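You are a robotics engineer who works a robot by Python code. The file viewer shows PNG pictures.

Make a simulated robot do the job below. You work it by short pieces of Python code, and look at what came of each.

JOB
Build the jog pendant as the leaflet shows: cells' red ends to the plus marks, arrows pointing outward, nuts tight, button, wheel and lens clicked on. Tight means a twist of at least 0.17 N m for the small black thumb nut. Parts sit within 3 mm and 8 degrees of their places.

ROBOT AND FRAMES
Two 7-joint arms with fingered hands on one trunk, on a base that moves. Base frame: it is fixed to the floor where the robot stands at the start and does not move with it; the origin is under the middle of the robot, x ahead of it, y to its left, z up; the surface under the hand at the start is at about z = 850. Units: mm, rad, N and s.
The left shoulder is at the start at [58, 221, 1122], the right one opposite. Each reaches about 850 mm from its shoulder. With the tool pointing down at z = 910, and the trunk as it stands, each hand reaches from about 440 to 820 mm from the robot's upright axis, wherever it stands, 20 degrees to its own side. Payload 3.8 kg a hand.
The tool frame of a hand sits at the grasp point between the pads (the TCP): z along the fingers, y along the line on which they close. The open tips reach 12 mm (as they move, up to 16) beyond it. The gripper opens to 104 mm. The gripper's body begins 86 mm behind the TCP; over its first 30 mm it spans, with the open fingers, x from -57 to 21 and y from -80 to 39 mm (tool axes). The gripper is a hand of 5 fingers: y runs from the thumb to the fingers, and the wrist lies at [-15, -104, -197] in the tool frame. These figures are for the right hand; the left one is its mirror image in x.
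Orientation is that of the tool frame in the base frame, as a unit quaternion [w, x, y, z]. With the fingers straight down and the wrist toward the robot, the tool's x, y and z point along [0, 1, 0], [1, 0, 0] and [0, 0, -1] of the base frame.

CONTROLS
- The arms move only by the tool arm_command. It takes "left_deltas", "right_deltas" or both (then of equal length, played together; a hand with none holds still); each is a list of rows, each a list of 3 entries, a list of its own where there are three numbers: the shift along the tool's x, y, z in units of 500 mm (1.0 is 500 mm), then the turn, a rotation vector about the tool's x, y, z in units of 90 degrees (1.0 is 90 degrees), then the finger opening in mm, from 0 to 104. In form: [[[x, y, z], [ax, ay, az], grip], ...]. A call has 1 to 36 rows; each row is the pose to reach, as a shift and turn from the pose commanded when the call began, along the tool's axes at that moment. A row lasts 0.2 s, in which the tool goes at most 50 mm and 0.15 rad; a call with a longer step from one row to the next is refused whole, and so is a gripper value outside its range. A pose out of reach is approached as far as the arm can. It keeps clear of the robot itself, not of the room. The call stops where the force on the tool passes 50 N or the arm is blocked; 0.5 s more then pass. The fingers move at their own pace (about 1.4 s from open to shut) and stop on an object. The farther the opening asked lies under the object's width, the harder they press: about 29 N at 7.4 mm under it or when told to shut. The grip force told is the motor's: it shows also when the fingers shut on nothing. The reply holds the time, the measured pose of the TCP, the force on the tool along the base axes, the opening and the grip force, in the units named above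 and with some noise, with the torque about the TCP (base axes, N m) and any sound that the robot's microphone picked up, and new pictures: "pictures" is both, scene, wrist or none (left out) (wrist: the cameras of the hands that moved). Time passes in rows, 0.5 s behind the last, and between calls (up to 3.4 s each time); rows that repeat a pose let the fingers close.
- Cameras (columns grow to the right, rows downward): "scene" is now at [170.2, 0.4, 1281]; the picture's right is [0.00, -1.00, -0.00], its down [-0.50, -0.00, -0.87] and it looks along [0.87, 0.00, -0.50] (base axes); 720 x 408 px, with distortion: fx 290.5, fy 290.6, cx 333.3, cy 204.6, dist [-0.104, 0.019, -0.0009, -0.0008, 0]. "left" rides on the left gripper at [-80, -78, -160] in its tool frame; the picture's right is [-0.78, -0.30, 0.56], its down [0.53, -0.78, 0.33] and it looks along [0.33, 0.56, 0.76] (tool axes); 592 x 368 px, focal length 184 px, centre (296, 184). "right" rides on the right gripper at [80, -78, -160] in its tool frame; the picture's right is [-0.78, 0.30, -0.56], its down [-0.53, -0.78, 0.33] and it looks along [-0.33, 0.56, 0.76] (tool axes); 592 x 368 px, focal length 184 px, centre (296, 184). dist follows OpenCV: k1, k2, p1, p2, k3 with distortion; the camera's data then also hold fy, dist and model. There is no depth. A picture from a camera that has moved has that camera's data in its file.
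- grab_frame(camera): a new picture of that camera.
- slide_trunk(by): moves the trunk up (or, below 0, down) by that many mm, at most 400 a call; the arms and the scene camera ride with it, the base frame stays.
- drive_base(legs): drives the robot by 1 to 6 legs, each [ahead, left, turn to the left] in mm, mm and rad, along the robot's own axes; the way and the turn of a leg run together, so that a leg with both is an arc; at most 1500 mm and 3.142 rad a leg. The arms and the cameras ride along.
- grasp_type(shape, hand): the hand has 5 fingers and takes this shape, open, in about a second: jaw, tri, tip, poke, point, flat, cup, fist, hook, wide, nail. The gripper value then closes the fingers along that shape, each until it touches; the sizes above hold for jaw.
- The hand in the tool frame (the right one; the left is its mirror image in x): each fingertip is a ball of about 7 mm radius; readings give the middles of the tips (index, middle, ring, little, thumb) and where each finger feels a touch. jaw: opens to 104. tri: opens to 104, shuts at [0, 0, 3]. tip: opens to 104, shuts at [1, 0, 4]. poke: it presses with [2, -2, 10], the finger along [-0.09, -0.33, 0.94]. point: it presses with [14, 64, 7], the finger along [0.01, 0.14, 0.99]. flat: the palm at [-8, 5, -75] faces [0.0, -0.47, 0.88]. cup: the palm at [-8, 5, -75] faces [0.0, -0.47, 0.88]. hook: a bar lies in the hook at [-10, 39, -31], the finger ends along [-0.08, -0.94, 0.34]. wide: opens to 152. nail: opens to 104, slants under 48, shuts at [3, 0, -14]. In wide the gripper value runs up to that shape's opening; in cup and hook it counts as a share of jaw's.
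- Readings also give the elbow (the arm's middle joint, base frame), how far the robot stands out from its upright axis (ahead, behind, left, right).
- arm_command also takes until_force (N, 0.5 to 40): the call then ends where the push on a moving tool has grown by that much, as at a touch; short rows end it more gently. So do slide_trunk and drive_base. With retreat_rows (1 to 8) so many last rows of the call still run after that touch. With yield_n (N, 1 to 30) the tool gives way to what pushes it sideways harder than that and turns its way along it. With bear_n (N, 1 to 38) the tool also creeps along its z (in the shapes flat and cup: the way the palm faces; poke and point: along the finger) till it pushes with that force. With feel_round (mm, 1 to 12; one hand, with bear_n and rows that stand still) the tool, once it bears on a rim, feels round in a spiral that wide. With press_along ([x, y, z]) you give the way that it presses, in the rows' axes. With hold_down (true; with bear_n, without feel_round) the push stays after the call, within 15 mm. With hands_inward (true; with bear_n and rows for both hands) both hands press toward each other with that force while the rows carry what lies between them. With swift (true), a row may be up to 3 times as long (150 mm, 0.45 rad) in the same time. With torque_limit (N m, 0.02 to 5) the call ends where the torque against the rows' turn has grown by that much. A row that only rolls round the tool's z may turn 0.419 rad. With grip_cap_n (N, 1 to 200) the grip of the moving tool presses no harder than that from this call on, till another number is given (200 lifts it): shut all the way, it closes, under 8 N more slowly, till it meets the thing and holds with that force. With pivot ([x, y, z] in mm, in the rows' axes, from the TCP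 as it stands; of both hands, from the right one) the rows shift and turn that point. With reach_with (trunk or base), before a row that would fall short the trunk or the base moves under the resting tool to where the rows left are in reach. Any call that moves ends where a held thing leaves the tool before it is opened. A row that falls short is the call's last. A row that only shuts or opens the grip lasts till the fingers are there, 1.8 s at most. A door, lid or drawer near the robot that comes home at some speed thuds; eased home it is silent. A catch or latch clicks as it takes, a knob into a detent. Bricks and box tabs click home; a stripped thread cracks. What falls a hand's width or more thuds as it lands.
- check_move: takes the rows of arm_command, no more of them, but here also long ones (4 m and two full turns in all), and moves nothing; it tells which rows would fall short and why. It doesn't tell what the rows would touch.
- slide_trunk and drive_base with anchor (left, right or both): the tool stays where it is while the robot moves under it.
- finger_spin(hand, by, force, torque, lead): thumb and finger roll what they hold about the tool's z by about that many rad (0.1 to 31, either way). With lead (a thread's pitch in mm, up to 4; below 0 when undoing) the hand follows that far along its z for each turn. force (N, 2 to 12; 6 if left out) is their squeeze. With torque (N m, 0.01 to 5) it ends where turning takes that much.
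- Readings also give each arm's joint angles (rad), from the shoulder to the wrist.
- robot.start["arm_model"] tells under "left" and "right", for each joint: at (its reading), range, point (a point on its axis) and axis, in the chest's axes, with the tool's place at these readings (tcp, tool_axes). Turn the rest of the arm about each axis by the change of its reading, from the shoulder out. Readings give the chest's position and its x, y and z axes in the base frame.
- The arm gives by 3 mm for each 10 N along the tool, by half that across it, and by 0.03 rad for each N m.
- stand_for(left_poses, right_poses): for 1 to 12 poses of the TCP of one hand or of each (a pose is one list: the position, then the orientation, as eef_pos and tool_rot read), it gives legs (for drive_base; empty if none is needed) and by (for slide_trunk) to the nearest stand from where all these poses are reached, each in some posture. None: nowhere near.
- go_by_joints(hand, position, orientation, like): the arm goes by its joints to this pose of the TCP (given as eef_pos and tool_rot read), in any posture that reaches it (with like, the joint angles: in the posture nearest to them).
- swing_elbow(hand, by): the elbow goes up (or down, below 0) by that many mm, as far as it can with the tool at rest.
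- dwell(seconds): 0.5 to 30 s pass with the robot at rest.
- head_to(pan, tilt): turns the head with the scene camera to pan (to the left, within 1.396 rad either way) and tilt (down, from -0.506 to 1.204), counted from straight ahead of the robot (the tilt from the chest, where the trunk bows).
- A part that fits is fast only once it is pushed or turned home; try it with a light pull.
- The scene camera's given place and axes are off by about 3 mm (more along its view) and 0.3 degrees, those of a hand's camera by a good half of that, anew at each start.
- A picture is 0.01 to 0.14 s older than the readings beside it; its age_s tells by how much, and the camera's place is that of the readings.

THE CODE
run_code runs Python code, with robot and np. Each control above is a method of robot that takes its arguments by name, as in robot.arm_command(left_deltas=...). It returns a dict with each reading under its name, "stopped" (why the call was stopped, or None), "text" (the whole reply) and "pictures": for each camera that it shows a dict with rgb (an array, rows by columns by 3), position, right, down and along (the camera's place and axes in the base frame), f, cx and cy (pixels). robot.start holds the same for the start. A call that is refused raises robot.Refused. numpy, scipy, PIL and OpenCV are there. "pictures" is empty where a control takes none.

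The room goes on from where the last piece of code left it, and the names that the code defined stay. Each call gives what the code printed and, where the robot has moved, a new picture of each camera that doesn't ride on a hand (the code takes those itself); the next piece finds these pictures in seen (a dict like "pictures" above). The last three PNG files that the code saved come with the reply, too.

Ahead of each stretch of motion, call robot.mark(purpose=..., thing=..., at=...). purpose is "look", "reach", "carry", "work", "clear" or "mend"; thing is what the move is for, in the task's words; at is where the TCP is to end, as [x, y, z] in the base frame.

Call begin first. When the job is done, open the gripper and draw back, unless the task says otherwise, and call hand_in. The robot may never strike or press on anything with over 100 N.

Request:
begin()

```text
The code runs in /workdir/runs/start0.
time_s: 0.0
left_eef_pos: [499.2, 190.3, 1123.8]
left_tool_rot: [0.0, 0.707, 0.707, 0.0]
left_force: [-0.2, -0.1, -0.2]
left_ft_torque: [0.0, 0.0, 0.01]
left_grip_width: 103.9
left_grip_force: 0.2
left_shape: jaw
left_fingertips: [[-5.9, 58.8, 2.9], [11.3, 58.2, 4.2], [28.4, 60.2, 0.3], [43.3, 57.9, -19.4], [0.0, -58.8, 2.8]]
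left_joint angles: [1.457, 0.726, -0.586, 1.977, 1.026, -2.011, 0.791]
left_elbow: [285.0, 404.6, 1083.0]
right_eef_pos: [532.8, -208.2, 1122.1]
right_tool_rot: [-0.001, 0.707, 0.708, 0.001]
right_force: [0.0, 0.0, 0.5]
right_ft_torque: [0.02, -0.01, 0.0]
right_grip_width: 103.8
right_grip_force: 0.0
right_shape: jaw
right_fingertips: [[6.1, 57.9, 3.1], [-10.8, 58.5, 2.9], [-28.4, 58.7, -0.6], [-42.9, 57.3, -19.0], [0.9, -59.1, 1.7]]
right_joint angles: [1.658, 0.876, -0.874, 1.857, -1.972, 1.777, -2.363]
right_elbow: [263.1, -432.3, 1124.4]
trunk travel left (down, up): [-203.0, 254.0]
robot x, y, heading: [-0.8, 3.2, -0.003]
stands out: [610.0, 316.0, 482.0, 510.0]
chest position: [20.0, -0.5, 1128.7]
chest axes: [[0.9856, 0.0, -0.1688], [0.0, 1.0, 0.0], [0.1688, 0.0, 0.9856]]
head pan, tilt: [0.003, 0.351]
at 0 s; pictures: scene
```

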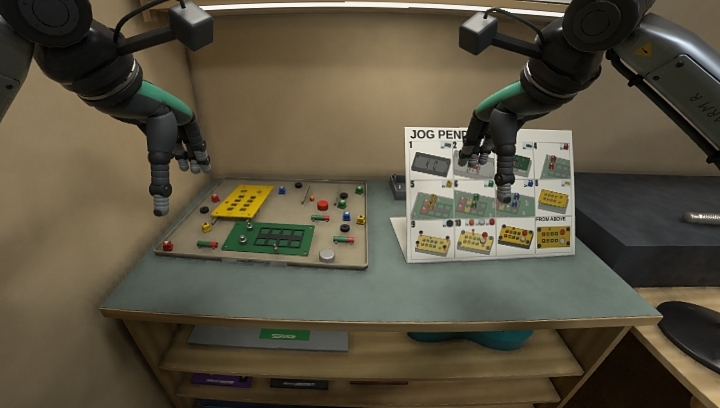

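```python
from PIL import Image
import cv2, json
print(robot.start.keys())
print(json.dumps(robot.start['arm_model'],default=str)[:3000])
P={}
for c in ['scene','left','right']:
    r=robot.grab_frame(camera=c)
    p=r['pictures'][c]; P[c]=p
    print(c,{k:v for k,v in p.items() if k!='rgb'})
    im=Image.fromarray(p['rgb']); im=im.resize((im.width*2,im.height*2),Image.LANCZOS); im.save(f'{c}.png')
print(r['text'])
print([m for m in dir(robot) if not m.startswith('_')])
```

```text
dict_keys(['stopped', 'text', 'time_s', 'left_eef_pos', 'left_tool_rot', 'left_force', 'left_ft_torque', 'left_grip_width', 'left_grip_force', 'left_shape', 'left_fingertips', 'left_joint angles', 'left_elbow', 'right_eef_pos', 'right_tool_rot', 'right_force', 'right_ft_torque', 'right_grip_width', 'right_grip_force', 'right_shape', 'right_fingertips', 'right_joint angles', 'right_elbow', 'trunk travel left (down, up)', 'robot x, y, heading', 'stands out', 'chest position', 'chest axes', 'head pan, tilt', 'pictures', 'arm_model'])
{"left": {"at": [1.45752, 0.72623, -0.58643, 1.97798, 1.02678, -2.0101, 0.78994], "range": [[-1.15192, 2.96706], [-0.40143, 2.56563], [-2.56563, 2.56563], [0.03491, 2.51327], [-2.86234, 2.86234], [-2.00713, 2.00713], [-3.00197, 3.00197]], "point": [[39.6, 152.1, 0.2], [39.6, 221.1, 0.2], [104.7, 279.3, -7.2], [270.2, 402.8, -1.2], [309.1, 348.5, 85.0], [337.5, 205.1, 253.5], [377.5, 205.1, 215.8]], "axis": [[0.0, -1.0, 0.0], [0.1128, 0.0, 0.9936], [-0.7429, -0.6641, 0.0844], [0.4872, -0.6228, -0.6122], [-0.1274, 0.6429, -0.7553], [-0.487, -0.7039, -0.517], [-0.7279, -0.0001, 0.6857]], "slides": [false, false, false, false, false, false, false], "tcp": [473.7, 190.1, 76.7], "tool_axes": [[-0.0001, 1.0, -0.0001], [0.9857, 0.0001, 0.1686], [0.1686, 0.0, -0.9857]]}, "right":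 {"at": [1.65771, 0.87703, -0.87389, 1.8572, -1.97309, 1.77587, -2.36283], "range": [[-1.15192, 2.96706], [-0.40143, 2.56563], [-2.56563, 2.56563], [0.03491, 2.51327], [-2.86234, 2.86234], [-2.00713, 2.00713], [-3.00197, 3.00197]], "point": [[39.6, -152.1, 0.2], [39.6, -221.1, 0.2], [95.4, -288.5, 5.1], [241.4, -431.1, 36.9], [298.5, -376.7, 112.2], [372.1, -223.3, 256.4], [412.1, -223.3, 218.7]], "axis": [[0.0, -1.0, 0.0], [0.0871, 0.0, -0.9962], [0.637, -0.7688, 0.0557], [-0.5584, -0.4104, 0.721], [0.3299, 0.6876, 0.6469], [-0.4818, 0.7119, -0.5109], [0.7276, 0.0001, -0.686]], "slides": [false, false, false, false, false, false, false], "tcp": [508.2, -208.3, 79.6], "tool_axes": [[0.0, 1.0, 0.0001], [0.9857, 0.0, 0.1682], [0.1682, 0.0001, -0.9857]]}}
scene {'position': array([1.702e+02, 4.000e-01, 1.281e+03]), 'right': array([ 3.4e-03, -1.0e+00, -6.0e-04]), 'down': array([-0.4978, -0.0012, -0.8673]), 'along': array([ 0.8673,  0.0032, -0.4978]), 'f': 290.5, 'cx': 333.3, 'cy': 204.6, 'fy': 290.6, 'dist': array([-0.104 ,  0.019 , -0.0009, -0.0008,  0.    ]), 'model': 'radial', 'age_s': 0.039}
left {'position': array([ 421.8,  110.2, 1284.2]), 'right': array([-0.2964, -0.7766, -0.5559]), 'down': array([-0.7778,  0.5341, -0.3314]), 'along': array([ 0.5542,  0.3342, -0.7624]), 'f': 183.8, 'cx': 296.0, 'cy': 184.0, 'age_s': 0.047}
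right {'position': array([ 455.7, -129.2, 1281.4]), 'right': array([ 0.2982, -0.7753,  0.5568]), 'down': array([-0.7766, -0.5362, -0.3305]), 'along': array([ 0.5548, -0.3339, -0.762 ]), 'f': 183.8, 'cx': 296.0, 'cy': 184.0, 'age_s': 0.029}
taken
['Refused', 'start']
at 0 s; pictures: scene.png, left.png, right.png
```

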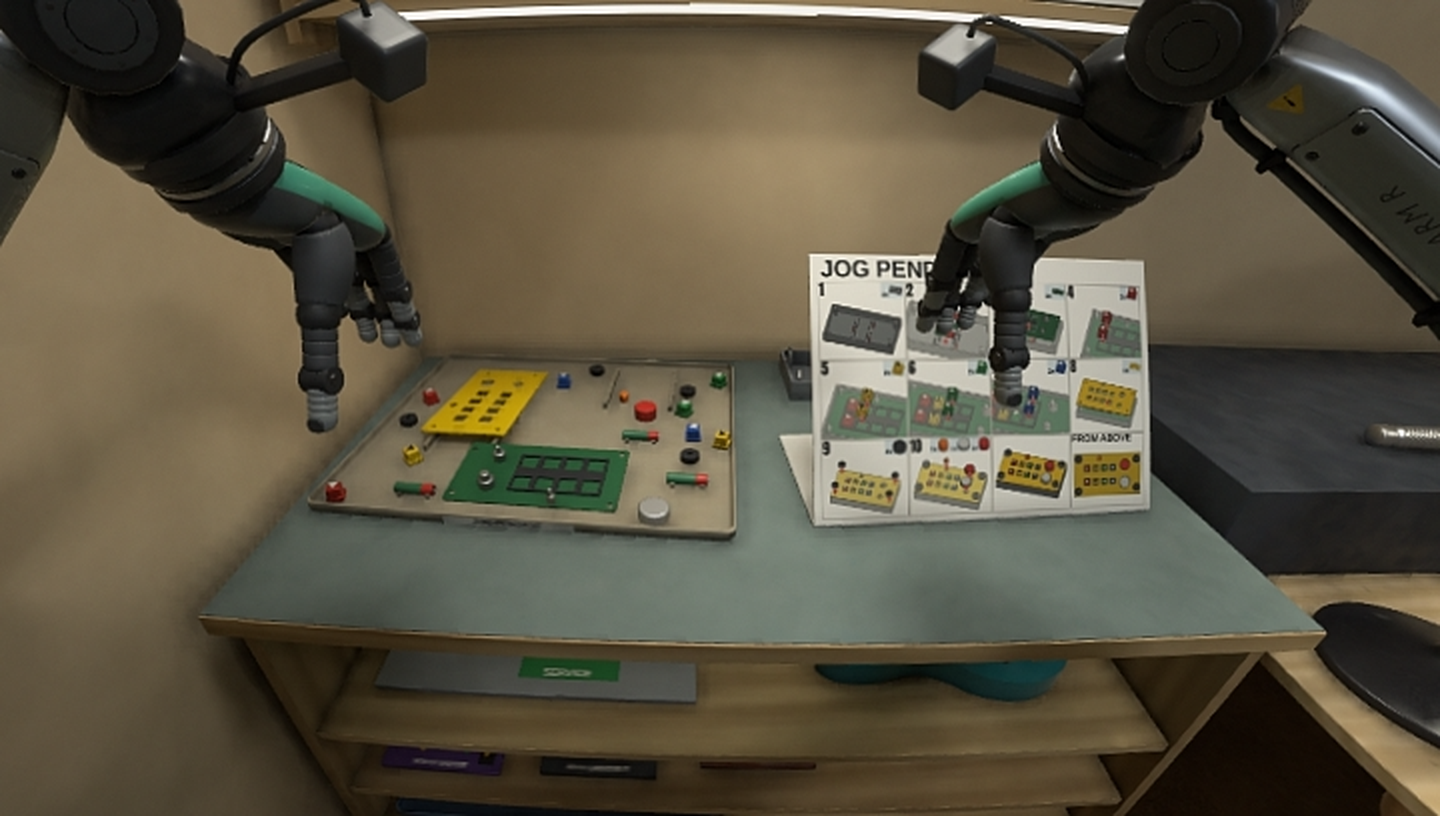

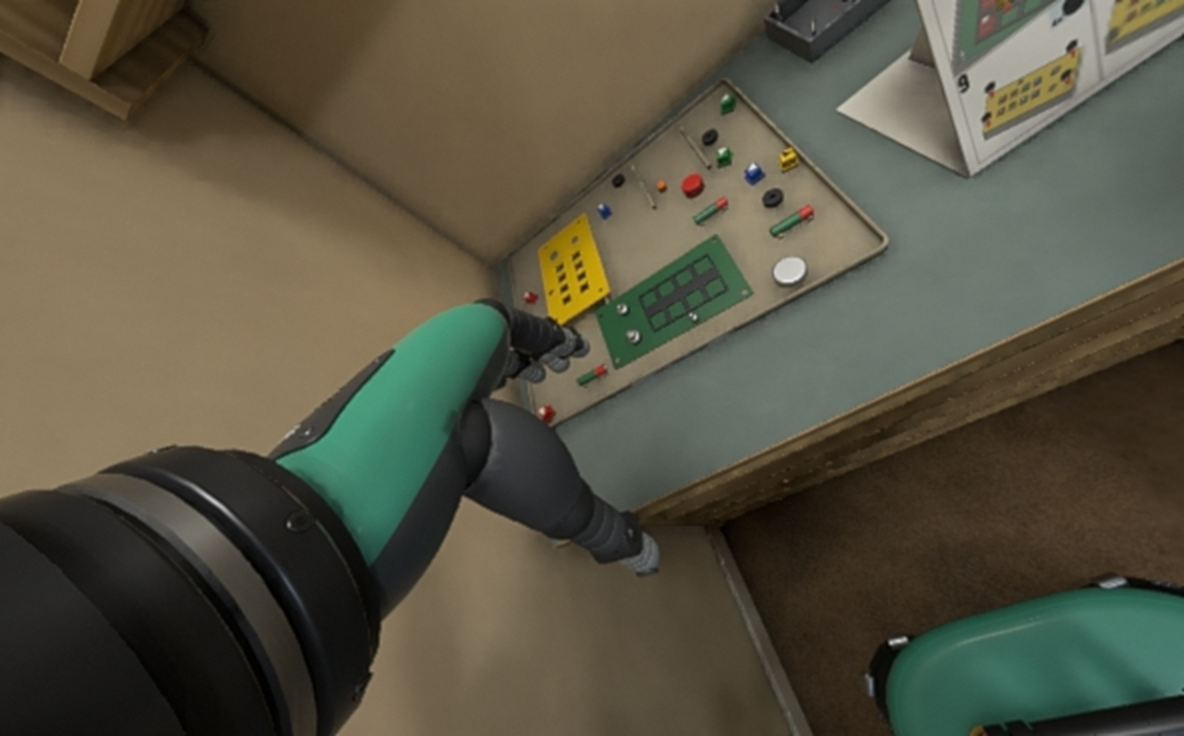

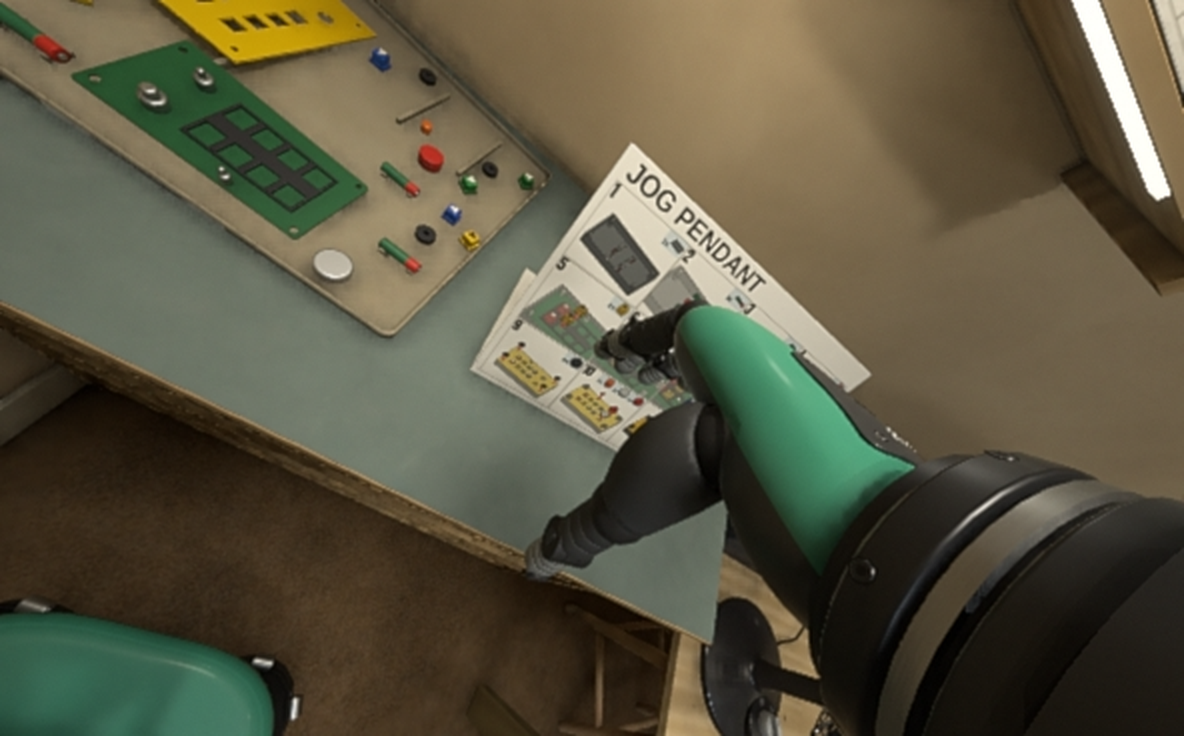

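```python
from scipy.spatial.transform import Rotation as Rot
def grab(c,n=6):
    ims=[];pos=[];r_=[];d_=[];a_=[]
    for i in range(n):
        r=robot.grab_frame(camera=c); p=r['pictures'][c]
        ims.append(p['rgb'].astype(np.float32)); pos.append(p['position']); r_.append(p['right']); d_.append(p['down']); a_.append(p['along'])
    q=dict(p); q['rgb']=np.mean(ims,0); q['position']=np.mean(pos,0)
    for k,v in (('right',r_),('down',d_),('along',a_)):
        m=np.mean(v,0); q[k]=m/np.linalg.norm(m)
    global LAST; LAST=r
    return q
def Kof(p):
    return np.array([[p['f'],0,p['cx']],[0,p.get('fy',p['f']),p['cy']],[0,0,1.]]), np.array(p.get('dist',np.zeros(5)),float)
def Rof(p): return np.array([p['right'],p['down'],p['along']],float)
def proj(p,X):
    X=np.asarray(X,float); sh=X.shape[:-1]
    c=(X.reshape(-1,3)-p['position'])@Rof(p).T
    x=c[:,0]/c[:,2]; y=c[:,1]/c[:,2]
    K,D=Kof(p); r2=x*x+y*y
    k=1+D[0]*r2+D[1]*r2*r2+D[4]*r2**3
    xd=x*k+2*D[2]*x*y+D[3]*(r2+2*x*x); yd=y*k+D[2]*(r2+2*y*y)+2*D[3]*x*y
    uv=np.stack([K[0,0]*xd+K[0,2],K[1,1]*yd+K[1,2]],-1)
    uv[c[:,2]<=1]=-1e4
    return uv.reshape(sh+(2,))
def ray(p,uv):
    K,D=Kof(p)
    n=cv2.undistortPointsIter(np.array(uv,float).reshape(1,1,2),K,D,None,None,(3,50,1e-9)).reshape(2)
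    d=Rof(p).T@np.array([n[0],n[1],1.]); return d/np.linalg.norm(d)
def bp(p,uv,z):
    d=ray(p,uv); return p['position']+d*(z-p['position'][2])/d[2]
def tri(*obs):
    A=np.zeros((3,3));b=np.zeros(3)
    for p,uv in obs:
        d=ray(p,uv); M=np.eye(3)-np.outer(d,d); A+=M; b+=M@p['position']
    X=np.linalg.solve(A,b)
    return X,[np.round(proj(p,X)-np.array(uv),2) for p,uv in obs]
def u8(a): return np.clip(a,0,255).astype(np.uint8)
def crop(p,x0,y0,x1,y1,s,name,grid=0,gain=1.0,gamma=1.0):
    a=p['rgb'].astype(np.float32)
    W=int((x1-x0)*s);H=int((y1-y0)*s)
    xs=x0+np.arange(W)/s; ys=y0+np.arange(H)/s
    mx,my=np.meshgrid(xs,ys)
    o=cv2.remap(a,mx.astype(np.float32),my.astype(np.float32),cv2.INTER_LANCZOS4)
    o=u8(255*np.clip(o*gain/255,0,1)**gamma).copy()
    if grid:
        for x in range(int(np.ceil(x0/grid))*grid,int(x1)+1,grid):
            X=int((x-x0)*s); cv2.line(o,(X,0),(X,8),(255,255,0),1); cv2.putText(o,str(x),(X+2,20),0,0.4,(255,255,0),1)
            for y in range(int(np.ceil(y0/grid))*grid,int(y1)+1,grid):
                cv2.circle(o,(X,int((y-y0)*s)),1,(0,255,255),-1)
        for y in range(int(np.ceil(y0/grid))*grid,int(y1)+1,grid):
            Y=int((y-y0)*s); cv2.line(o,(0,Y),(8,Y),(255,255,0),1); cv2.putText(o,str(y),(10,Y+4),0,0.4,(255,255,0),1)
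    if name: Image.fromarray(o).save(name)
    return o
def ortho(p,z,x0,x1,y0,y1,s,name,grid=0,gain=1.0,gamma=1.0):
    # top view: up=+x, left=+y
    H=int((x1-x0)*s);W=int((y1-y0)*s)
    xs=x1-np.arange(H)/s; ys=y1-np.arange(W)/s
    Y,X=np.meshgrid(ys,xs)
    uv=proj(p,np.stack([X,Y,np.full_like(X,z)],-1))
    o=cv2.remap(p['rgb'].astype(np.float32),uv[...,0].astype(np.float32),uv[...,1].astype(np.float32),cv2.INTER_LANCZOS4)
    o=u8(255*np.clip(o*gain/255,0,1)**gamma).copy()
    if grid:
        for y in range(int(np.ceil(y0/grid))*grid,int(y1)+1,grid):
            U=int((y1-y)*s); cv2.line(o,(U,0),(U,8),(255,255,0),1); cv2.putText(o,str(y),(U+2,20),0,0.4,(255,255,0),1)
            for x in range(int(np.ceil(x0/grid))*grid,int(x1)+1,grid):
                cv2.circle(o,(U,int((x1-x)*s)),1,(0,255,255),-1)
        for x in range(int(np.ceil(x0/grid))*grid,int(x1)+1,grid):
            V=int((x1-x)*s); cv2.line(o,(0,V),(8,V),(255,255,0),1); cv2.putText(o,str(x),(10,V+4),0,0.4,(255,255,0),1)
    if name: Image.fromarray(o).save(name)
    return o
S0=grab('scene',12);L0=grab('left',12);R0=grab('right',12)
crop(S0,385,120,585,270,7,'a.png')
crop(S0,145,170,385,275,6,'b.png',grid=20)
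ortho(S0,850,450,1100,-600,520,1.2,'c.png',grid=50)
print(LAST['text'])
```

```text
taken
at 0 s; pictures: a.png, b.png, c.png
```

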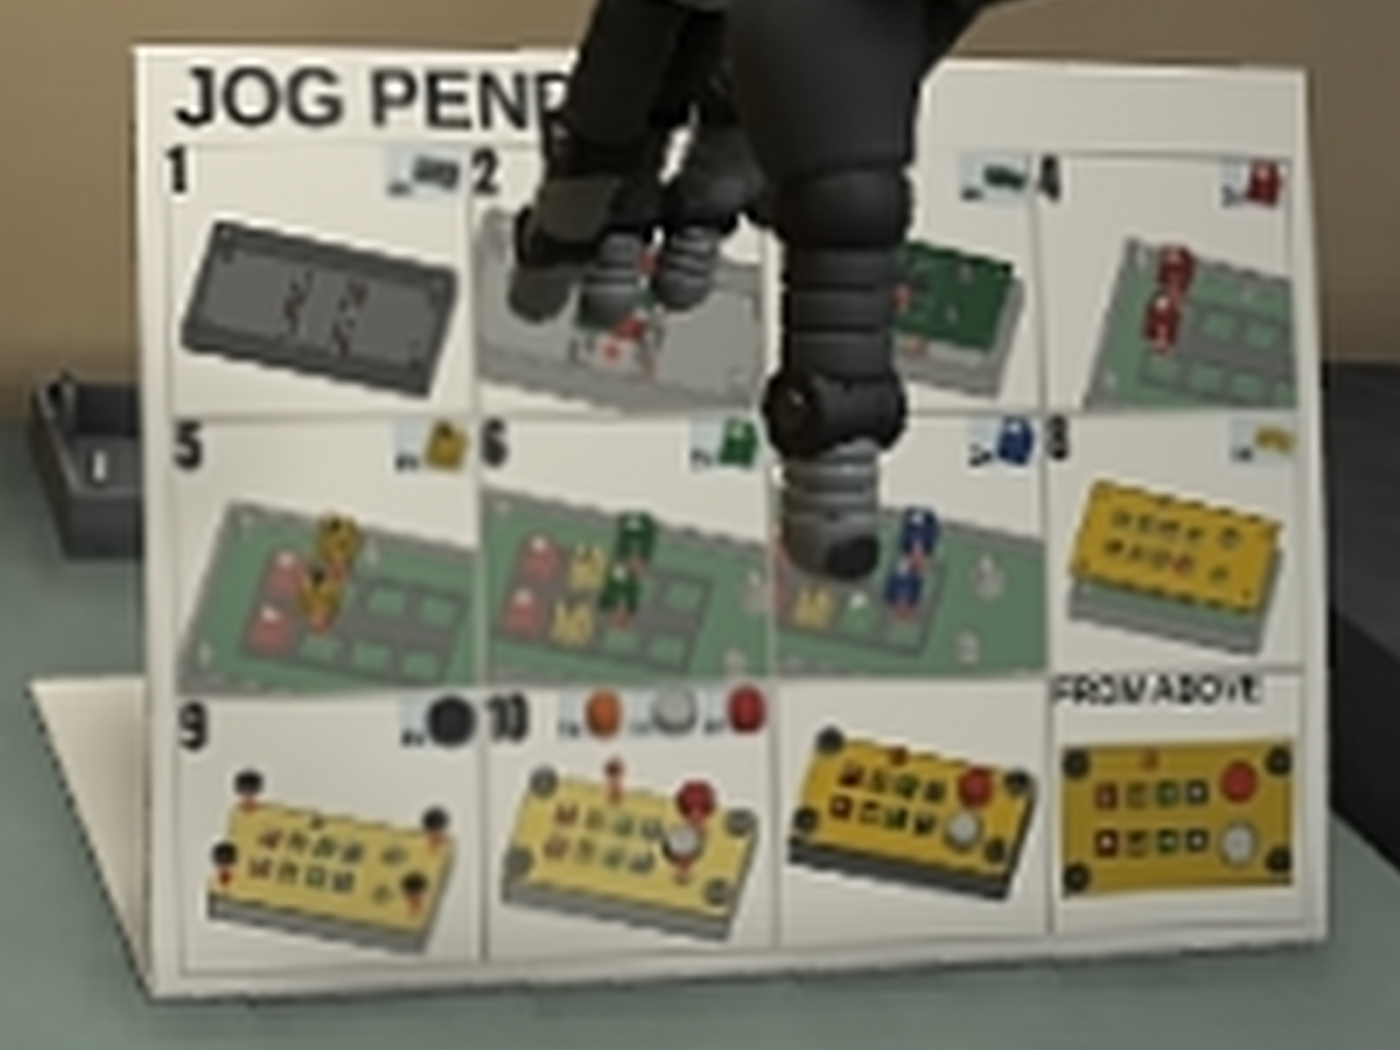

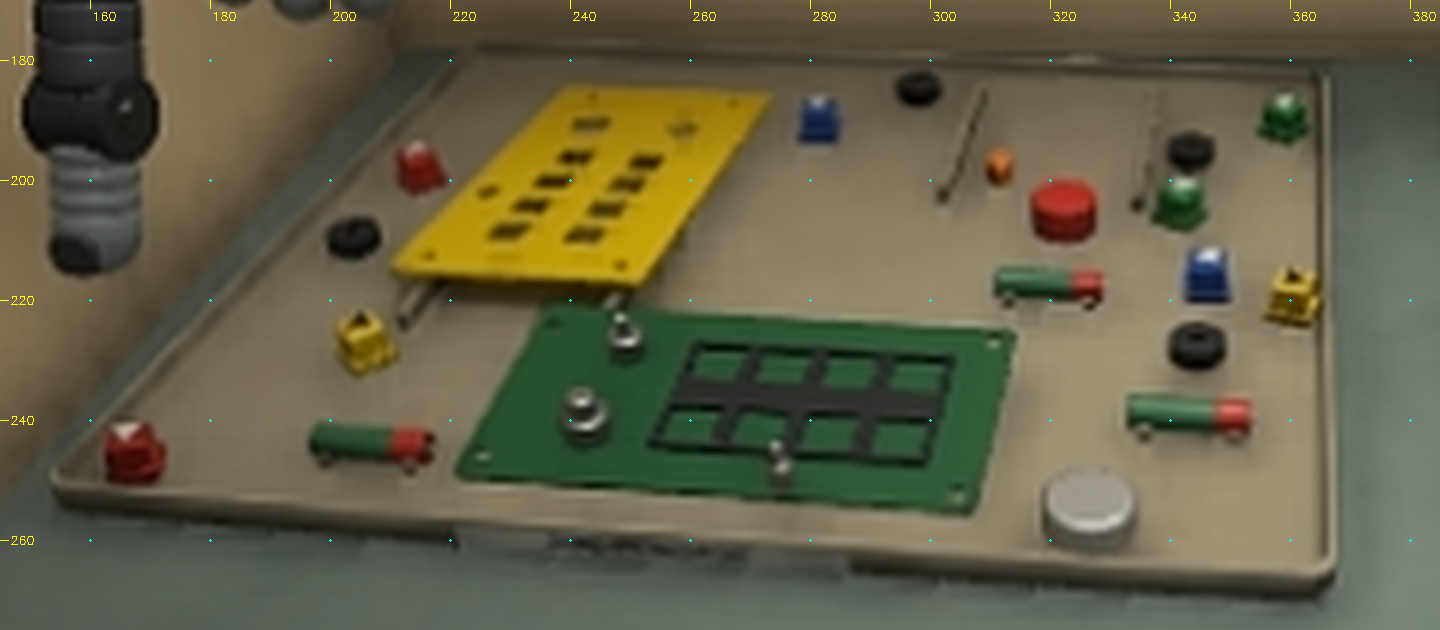

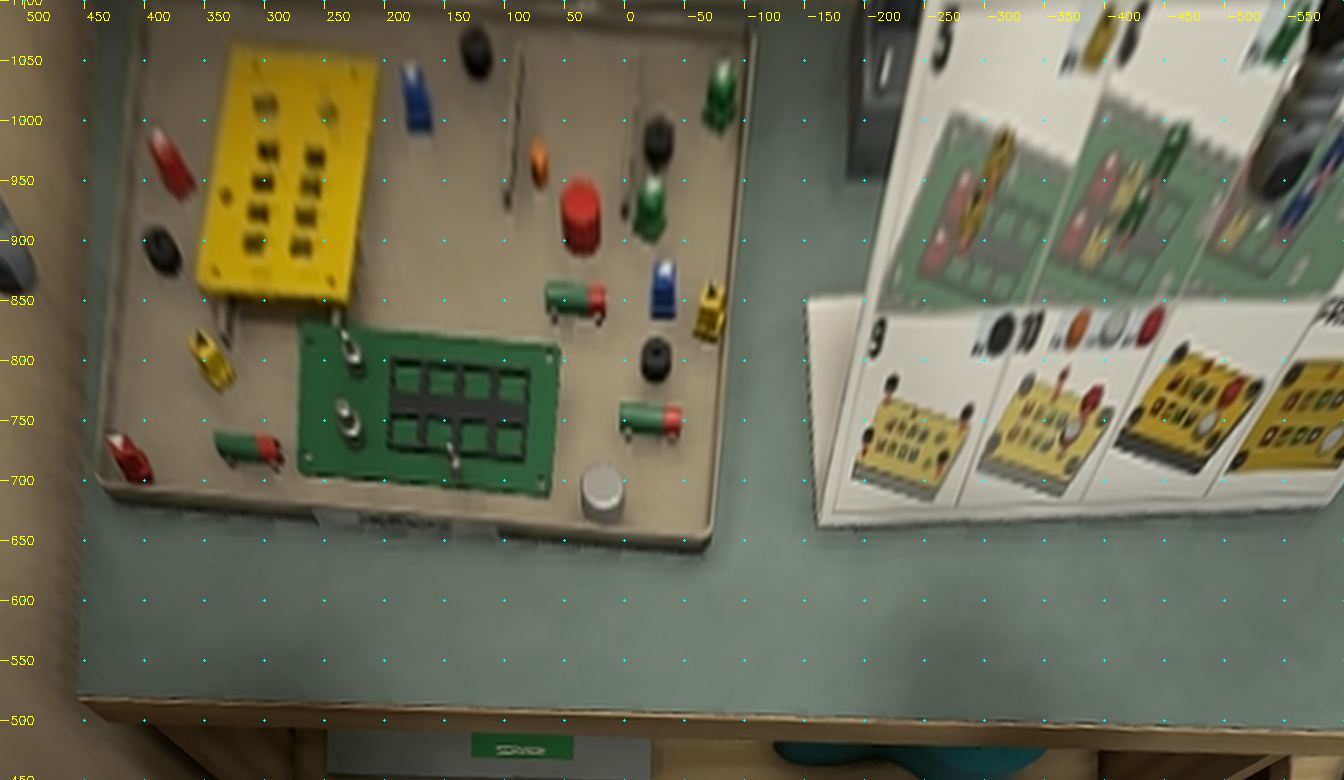

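```python
import time
crop(L0,230,0,500,230,5.5,'a.png',grid=20,gain=1.2)
crop(R0,0,0,300,180,5,'b.png',grid=20,gain=1.2)
crop(R0,225,60,445,240,6,'c.png',grid=20,gain=1.1)
```

```text
at 0 s; pictures: a.png, b.png, c.png
```

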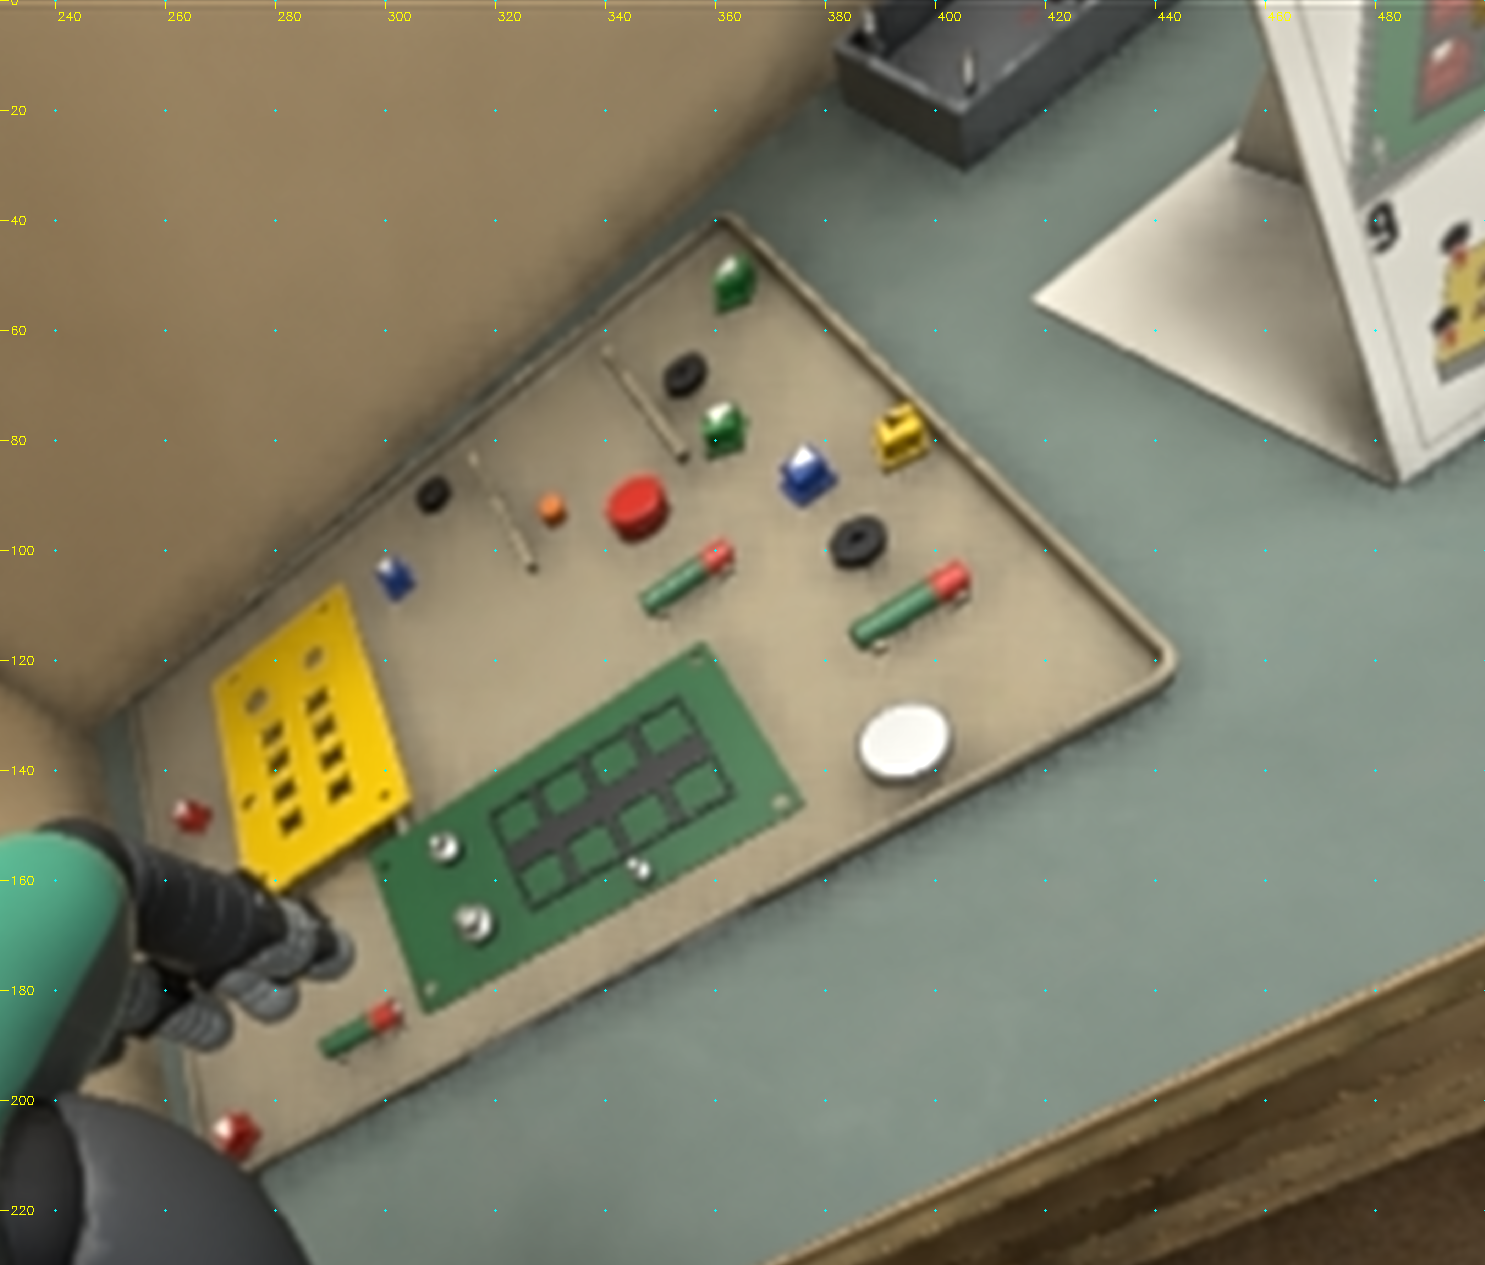

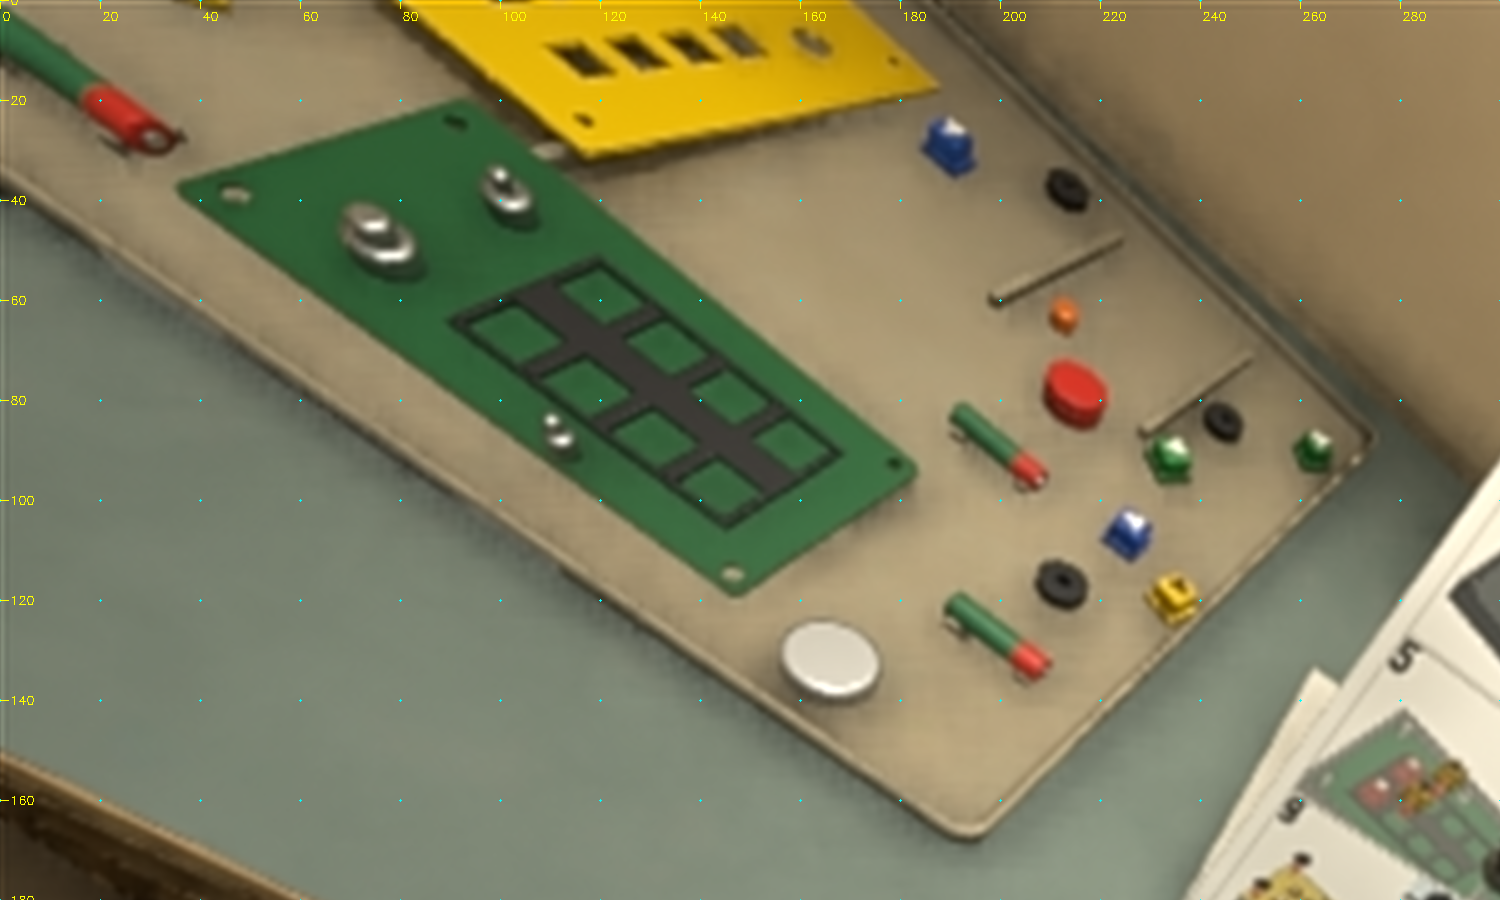

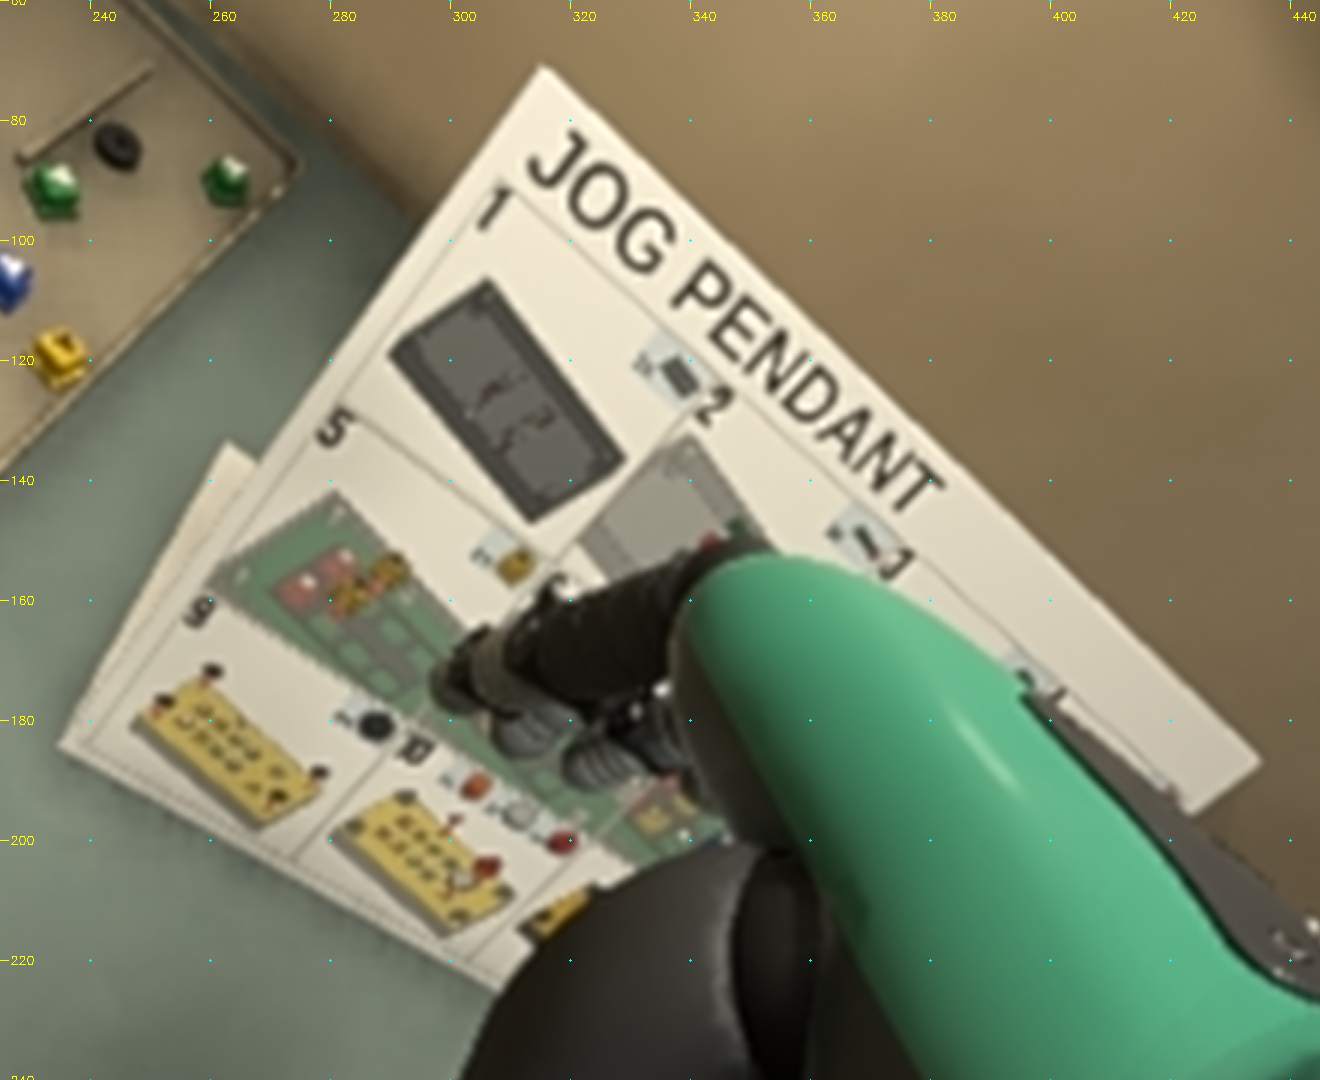

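```python
np.set_printoptions(precision=2,suppress=True,linewidth=170)
def T(n,*o):
    X,e=tri(*o); print(n,X.round(1),[list(x) for x in np.array(e).tolist()]); return X
T('pcb FR',(S0,(310.5,227.2)),(L0,(356.7,119.6)),(R0,(179,92.8)))
T('pcb NR',(S0,(304.7,252.7)),(L0,(372,145.8)),(R0,(146.5,114.8)))
T('pcb NL',(S0,(225.3,246)),(L0,(308.2,179.8)),(R0,(47,38.8)))
T('pcb FL',(S0,(237,223.7)),(L0,(300,157.3)),(R0,(91,24.4)))
T('yel NR hole',(S0,(248.5,214.2)),(L0,(300,144.5)),(R0,(117,24.2)))
T('yel FR hole',(S0,(267.2,187)),(L0,(288.7,110.5)),(R0,(178.8,12.3)))
T('leaf TL',(S0,(404.3,126.6)),(R0,(315.3,70.8)))
T('leaf TR',(S0,(571.4,130)),(R0,(435.3,187)))
T('leaf BL',(S0,(406.9,262.4)),(R0,(234.7,183.8)),(L0,(484,88.5)))
T('leaf foot',(S0,(389,217.3)),(R0,(263,133.7)),(L0,(417.5,54.2)))
T('case NLb',(S0,(394.3,199.6)),(L0,(405.5,30.5)))
T('case NLt',(S0,(393.9,190.3)),(L0,(405.1,20.5)))
T('case FLt',(S0,(389.6,175)),(L0,(381.8,9.1)))
T('wheel',(S0,(326.5,253.3)),(L0,(394.5,134.7)),(R0,(166,131.5)))
T('button',(S0,(322.3,203)),(L0,(345.8,91.3)),(R0,(215.3,77.3)))
print('corner',bp(S0,(212,177),850),bp(L0,(246,131.5),850))
print('table FL',bp(S0,(101,308),850),'FR',bp(S0,(662,316),850))
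print('back edge',bp(S0,(380,180),850))
# wall/floor line in left cam, base front
for uv in [(357,265),(400,365)]: print('skirt',bp(L0,uv,0))
for uv in [(460,320),(560,293),(440,340)]: print('base L',bp(L0,uv,200),bp(L0,uv,300))
for uv in [(135,332),(20,305),(140,355)]: print('base R',bp(R0,uv,200),bp(R0,uv,300))
crop(S0,100,0,720,130,2.3,'a.png',grid=20,gain=1.3)
crop(L0,0,0,592,368,2,'b.png',grid=40,gain=1.3)
crop(R0,0,0,592,368,2,'c.png',grid=40,gain=1.3)
```

```text
pcb FR [786.8  58.  863.1] [[1.2, -0.95], [-0.24, 1.84], [0.28, -0.43]]
pcb NR [694.7  66.6 853.7] [[0.79, -0.67], [0.03, 1.48], [0.52, -0.57]]
pcb NL [718.5 260.  852.8] [[1.18, -0.74], [-0.19, 1.57], [1.0, -0.34]]
pcb FL [800.2 252.1 863. ] [[1.45, -0.62], [-0.25, 1.62], [0.44, -0.69]]
yel NR hole [839.7 232.  868.2] [[0.93, -0.66], [-0.0, 1.41], [0.51, -0.53]]
yel FR hole [1031.4  219.4  856.6] [[1.05, -0.77], [0.02, 1.56], [0.26, -0.55]]
leaf TL [ 818.2 -157.8 1111.5] [[0.17, 0.15], [-0.03, -0.3]]
leaf TR [ 824.1 -574.4 1114.7] [[0.46, -0.39], [-0.61, -0.06]]
leaf BL [ 664.3 -163.5  850.4] [[0.5, -0.73], [0.31, -0.28], [-0.19, 1.53]]
leaf foot [ 857.5 -155.8  848.8] [[0.95, -0.98], [0.14, -0.38], [-0.3, 2.06]]
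case NLb [ 962.5 -190.1  849.2] [[1.0, -1.32], [-0.53, 2.31]]
case NLt [ 941.9 -180.4  891.9] [[0.94, -1.3], [-0.5, 2.36]]
case FLt [1070.1 -189.1  884. ] [[0.68, -1.01], [-0.24, 1.81]]
wheel [679.2  15.4 864.9] [[0.98, -0.7], [-0.15, 1.55], [0.31, -0.55]]
button [898.9  32.  869.9] [[0.96, -0.58], [-0.19, 1.3], [0.02, -0.43]]
corner [1122.13  446.69  850.  ] [1142.24  440.5   850.  ]
table FL [518.04 450.15 850.  ] FR [ 487.82 -635.16  850.  ]
back edge [1094.82 -160.17  850.  ]
skirt [554.63 476.59   0.  ]
skirt [ 74.53 495.21   0.  ]
base L [215.72 136.47 200.  ] [234.73 134.04 300.  ]
base L [ 216.48 -176.41  200.  ] [ 235.41 -149.97  300.  ]
base L [173.92 241.44 200.  ] [196.78 229.34 300.  ]
base R [ 219.02 -190.97  200.  ] [ 240.91 -185.26  300.  ]
base R [214.93 155.05 200.  ] [237.2  128.76 300.  ]
base R [ 160.58 -251.77  200.  ] [ 187.87 -240.43  300.  ]
at 0 s; pictures: a.png, b.png, c.png
```

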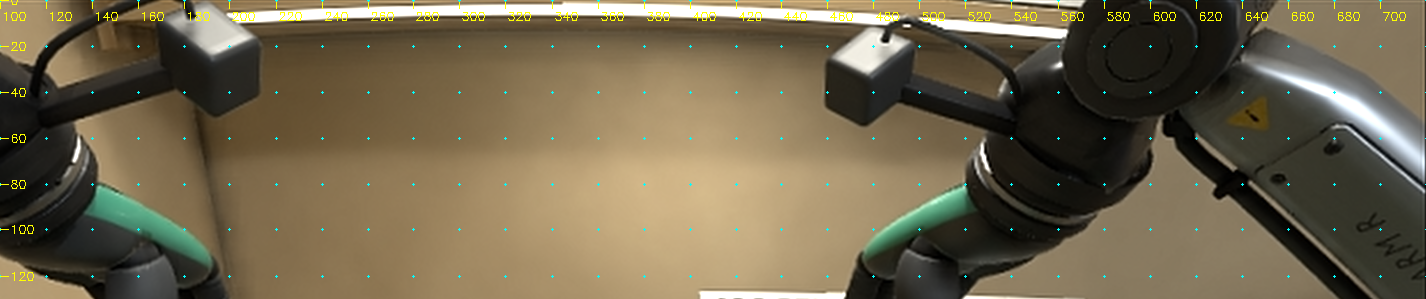

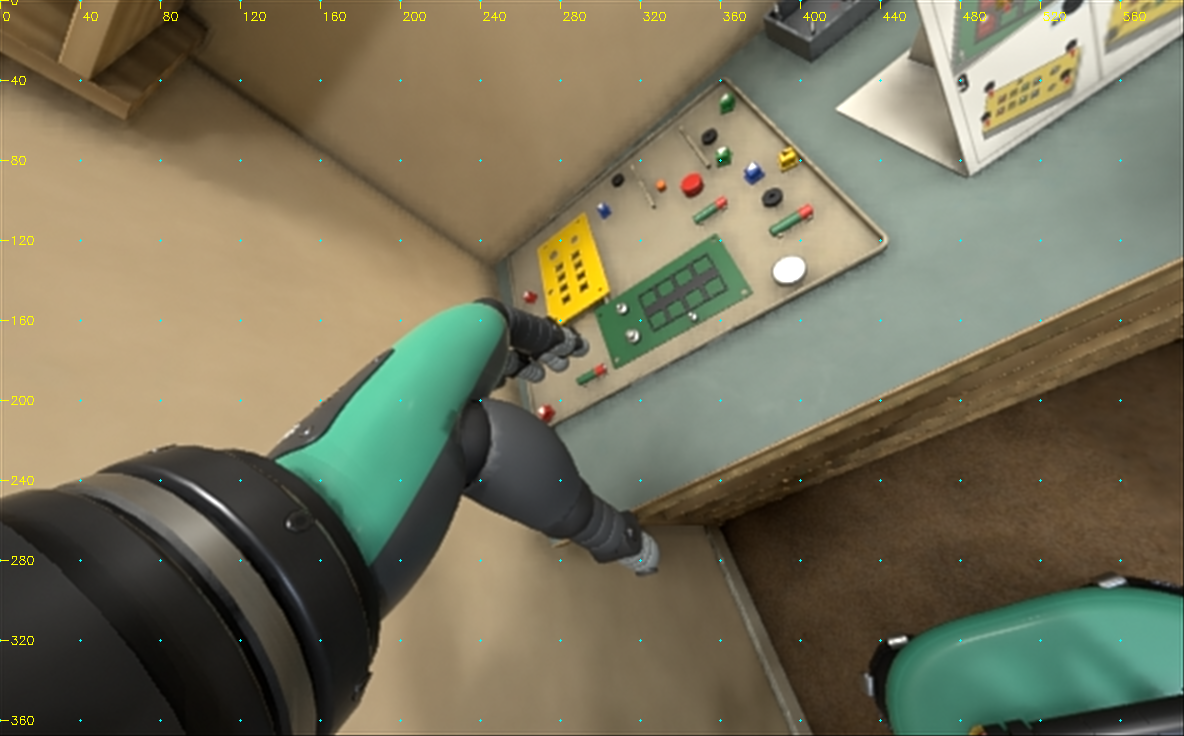

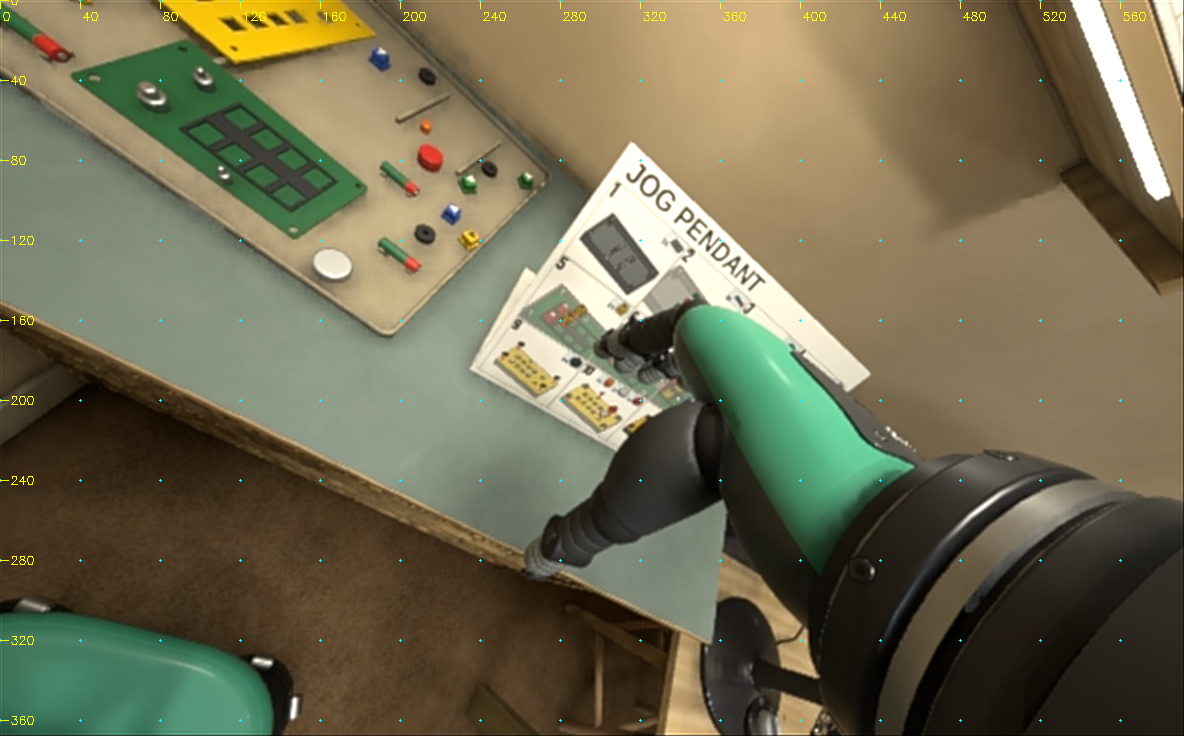

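```python
def Rdown(yaw=0,pitch=0,roll=0):
    # yaw deg about base z (tool y heading), pitch: fingers lean forward, roll about heading
    R0_=np.array([[0,1,0],[1,0,0],[0,0,-1.]]).T
    return Rot.from_euler('z',yaw,degrees=True).as_matrix()@Rot.from_euler('y',-pitch,degrees=True).as_matrix()@Rot.from_euler('x',roll,degrees=True).as_matrix()@R0_
def quat(R):
    q=Rot.from_matrix(R).as_quat(); return [float(q[3]),float(q[0]),float(q[1]),float(q[2])]
def q2R(q): return Rot.from_quat([q[1],q[2],q[3],q[0]]).as_matrix()
def pose(p,*a): return [float(x) for x in p]+quat(Rdown(*a))
def sf(**k):
    try:
        r=robot.stand_for(**k); return r['text'] if isinstance(r,dict) else r
    except Exception as e: return 'ERR '+str(e)
print(sf(left_poses=[pose([1045,122,860])]))
print(sf(left_poses=[pose([1045,122,860],0,20)]))
print(sf(left_poses=[pose([1045,122,860]),pose([580,-100,900])]))
print(sf(left_poses=[pose([950,122,860]),pose([580,-100,900])]))
print(sf(left_poses=[pose([900,200,860])]))
print(sf(left_poses=[pose([850,200,860])]))
print(sf(left_poses=[pose([800,200,860])]))
print(sf(right_poses=[pose([1010,-290,875])]))
print(sf(left_poses=[pose([1010,-290,875],-90)]))
print(sf(left_poses=[pose([1010,-290,875],-45)]))
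r=robot.stand_for(left_poses=[pose([1045,122,860])]); print(r)
```

```text
legs: [[225.0, 0.0, 0.0], [0.0, 0.0, -0.524]]
by: -200.0
legs: [[225.0, -75.0, 0.0], [0.0, 0.0, -0.262]]
by: -100.0
legs: [[225.0, 0.0, 0.0], [0.0, 0.0, -0.524]]
by: -100.0
legs: [[225.0, 0.0, 0.0], [0.0, 0.0, -0.262]]
by: -100.0
legs: [[225.0, 0.0, 0.0]]
by: -100.0
legs: [[150.0, 0.0, 0.0]]
by: -100.0
legs: [[150.0, 0.0, 0.0]]
by: 0.0
legs: [[225.0, -75.0, 0.0], [0.0, 0.0, 0.524]]
by: -100.0
legs: [[225.0, -150.0, 0.0], [0.0, 0.0, -1.047]]
by: -100.0
legs: [[225.0, -150.0, 0.0], [0.0, 0.0, -1.047]]
by: -100.0
{'stopped': None, 'text': 'legs: [[225.0, 0.0, 0.0], [0.0, 0.0, -0.524]]\nby: -200.0', 'legs': [[225.0, 0.0, 0.0], [0.0, 0.0, -0.524]], 'by': -200.0, 'pictures': {}}
at 0 s; pictures: scene
```

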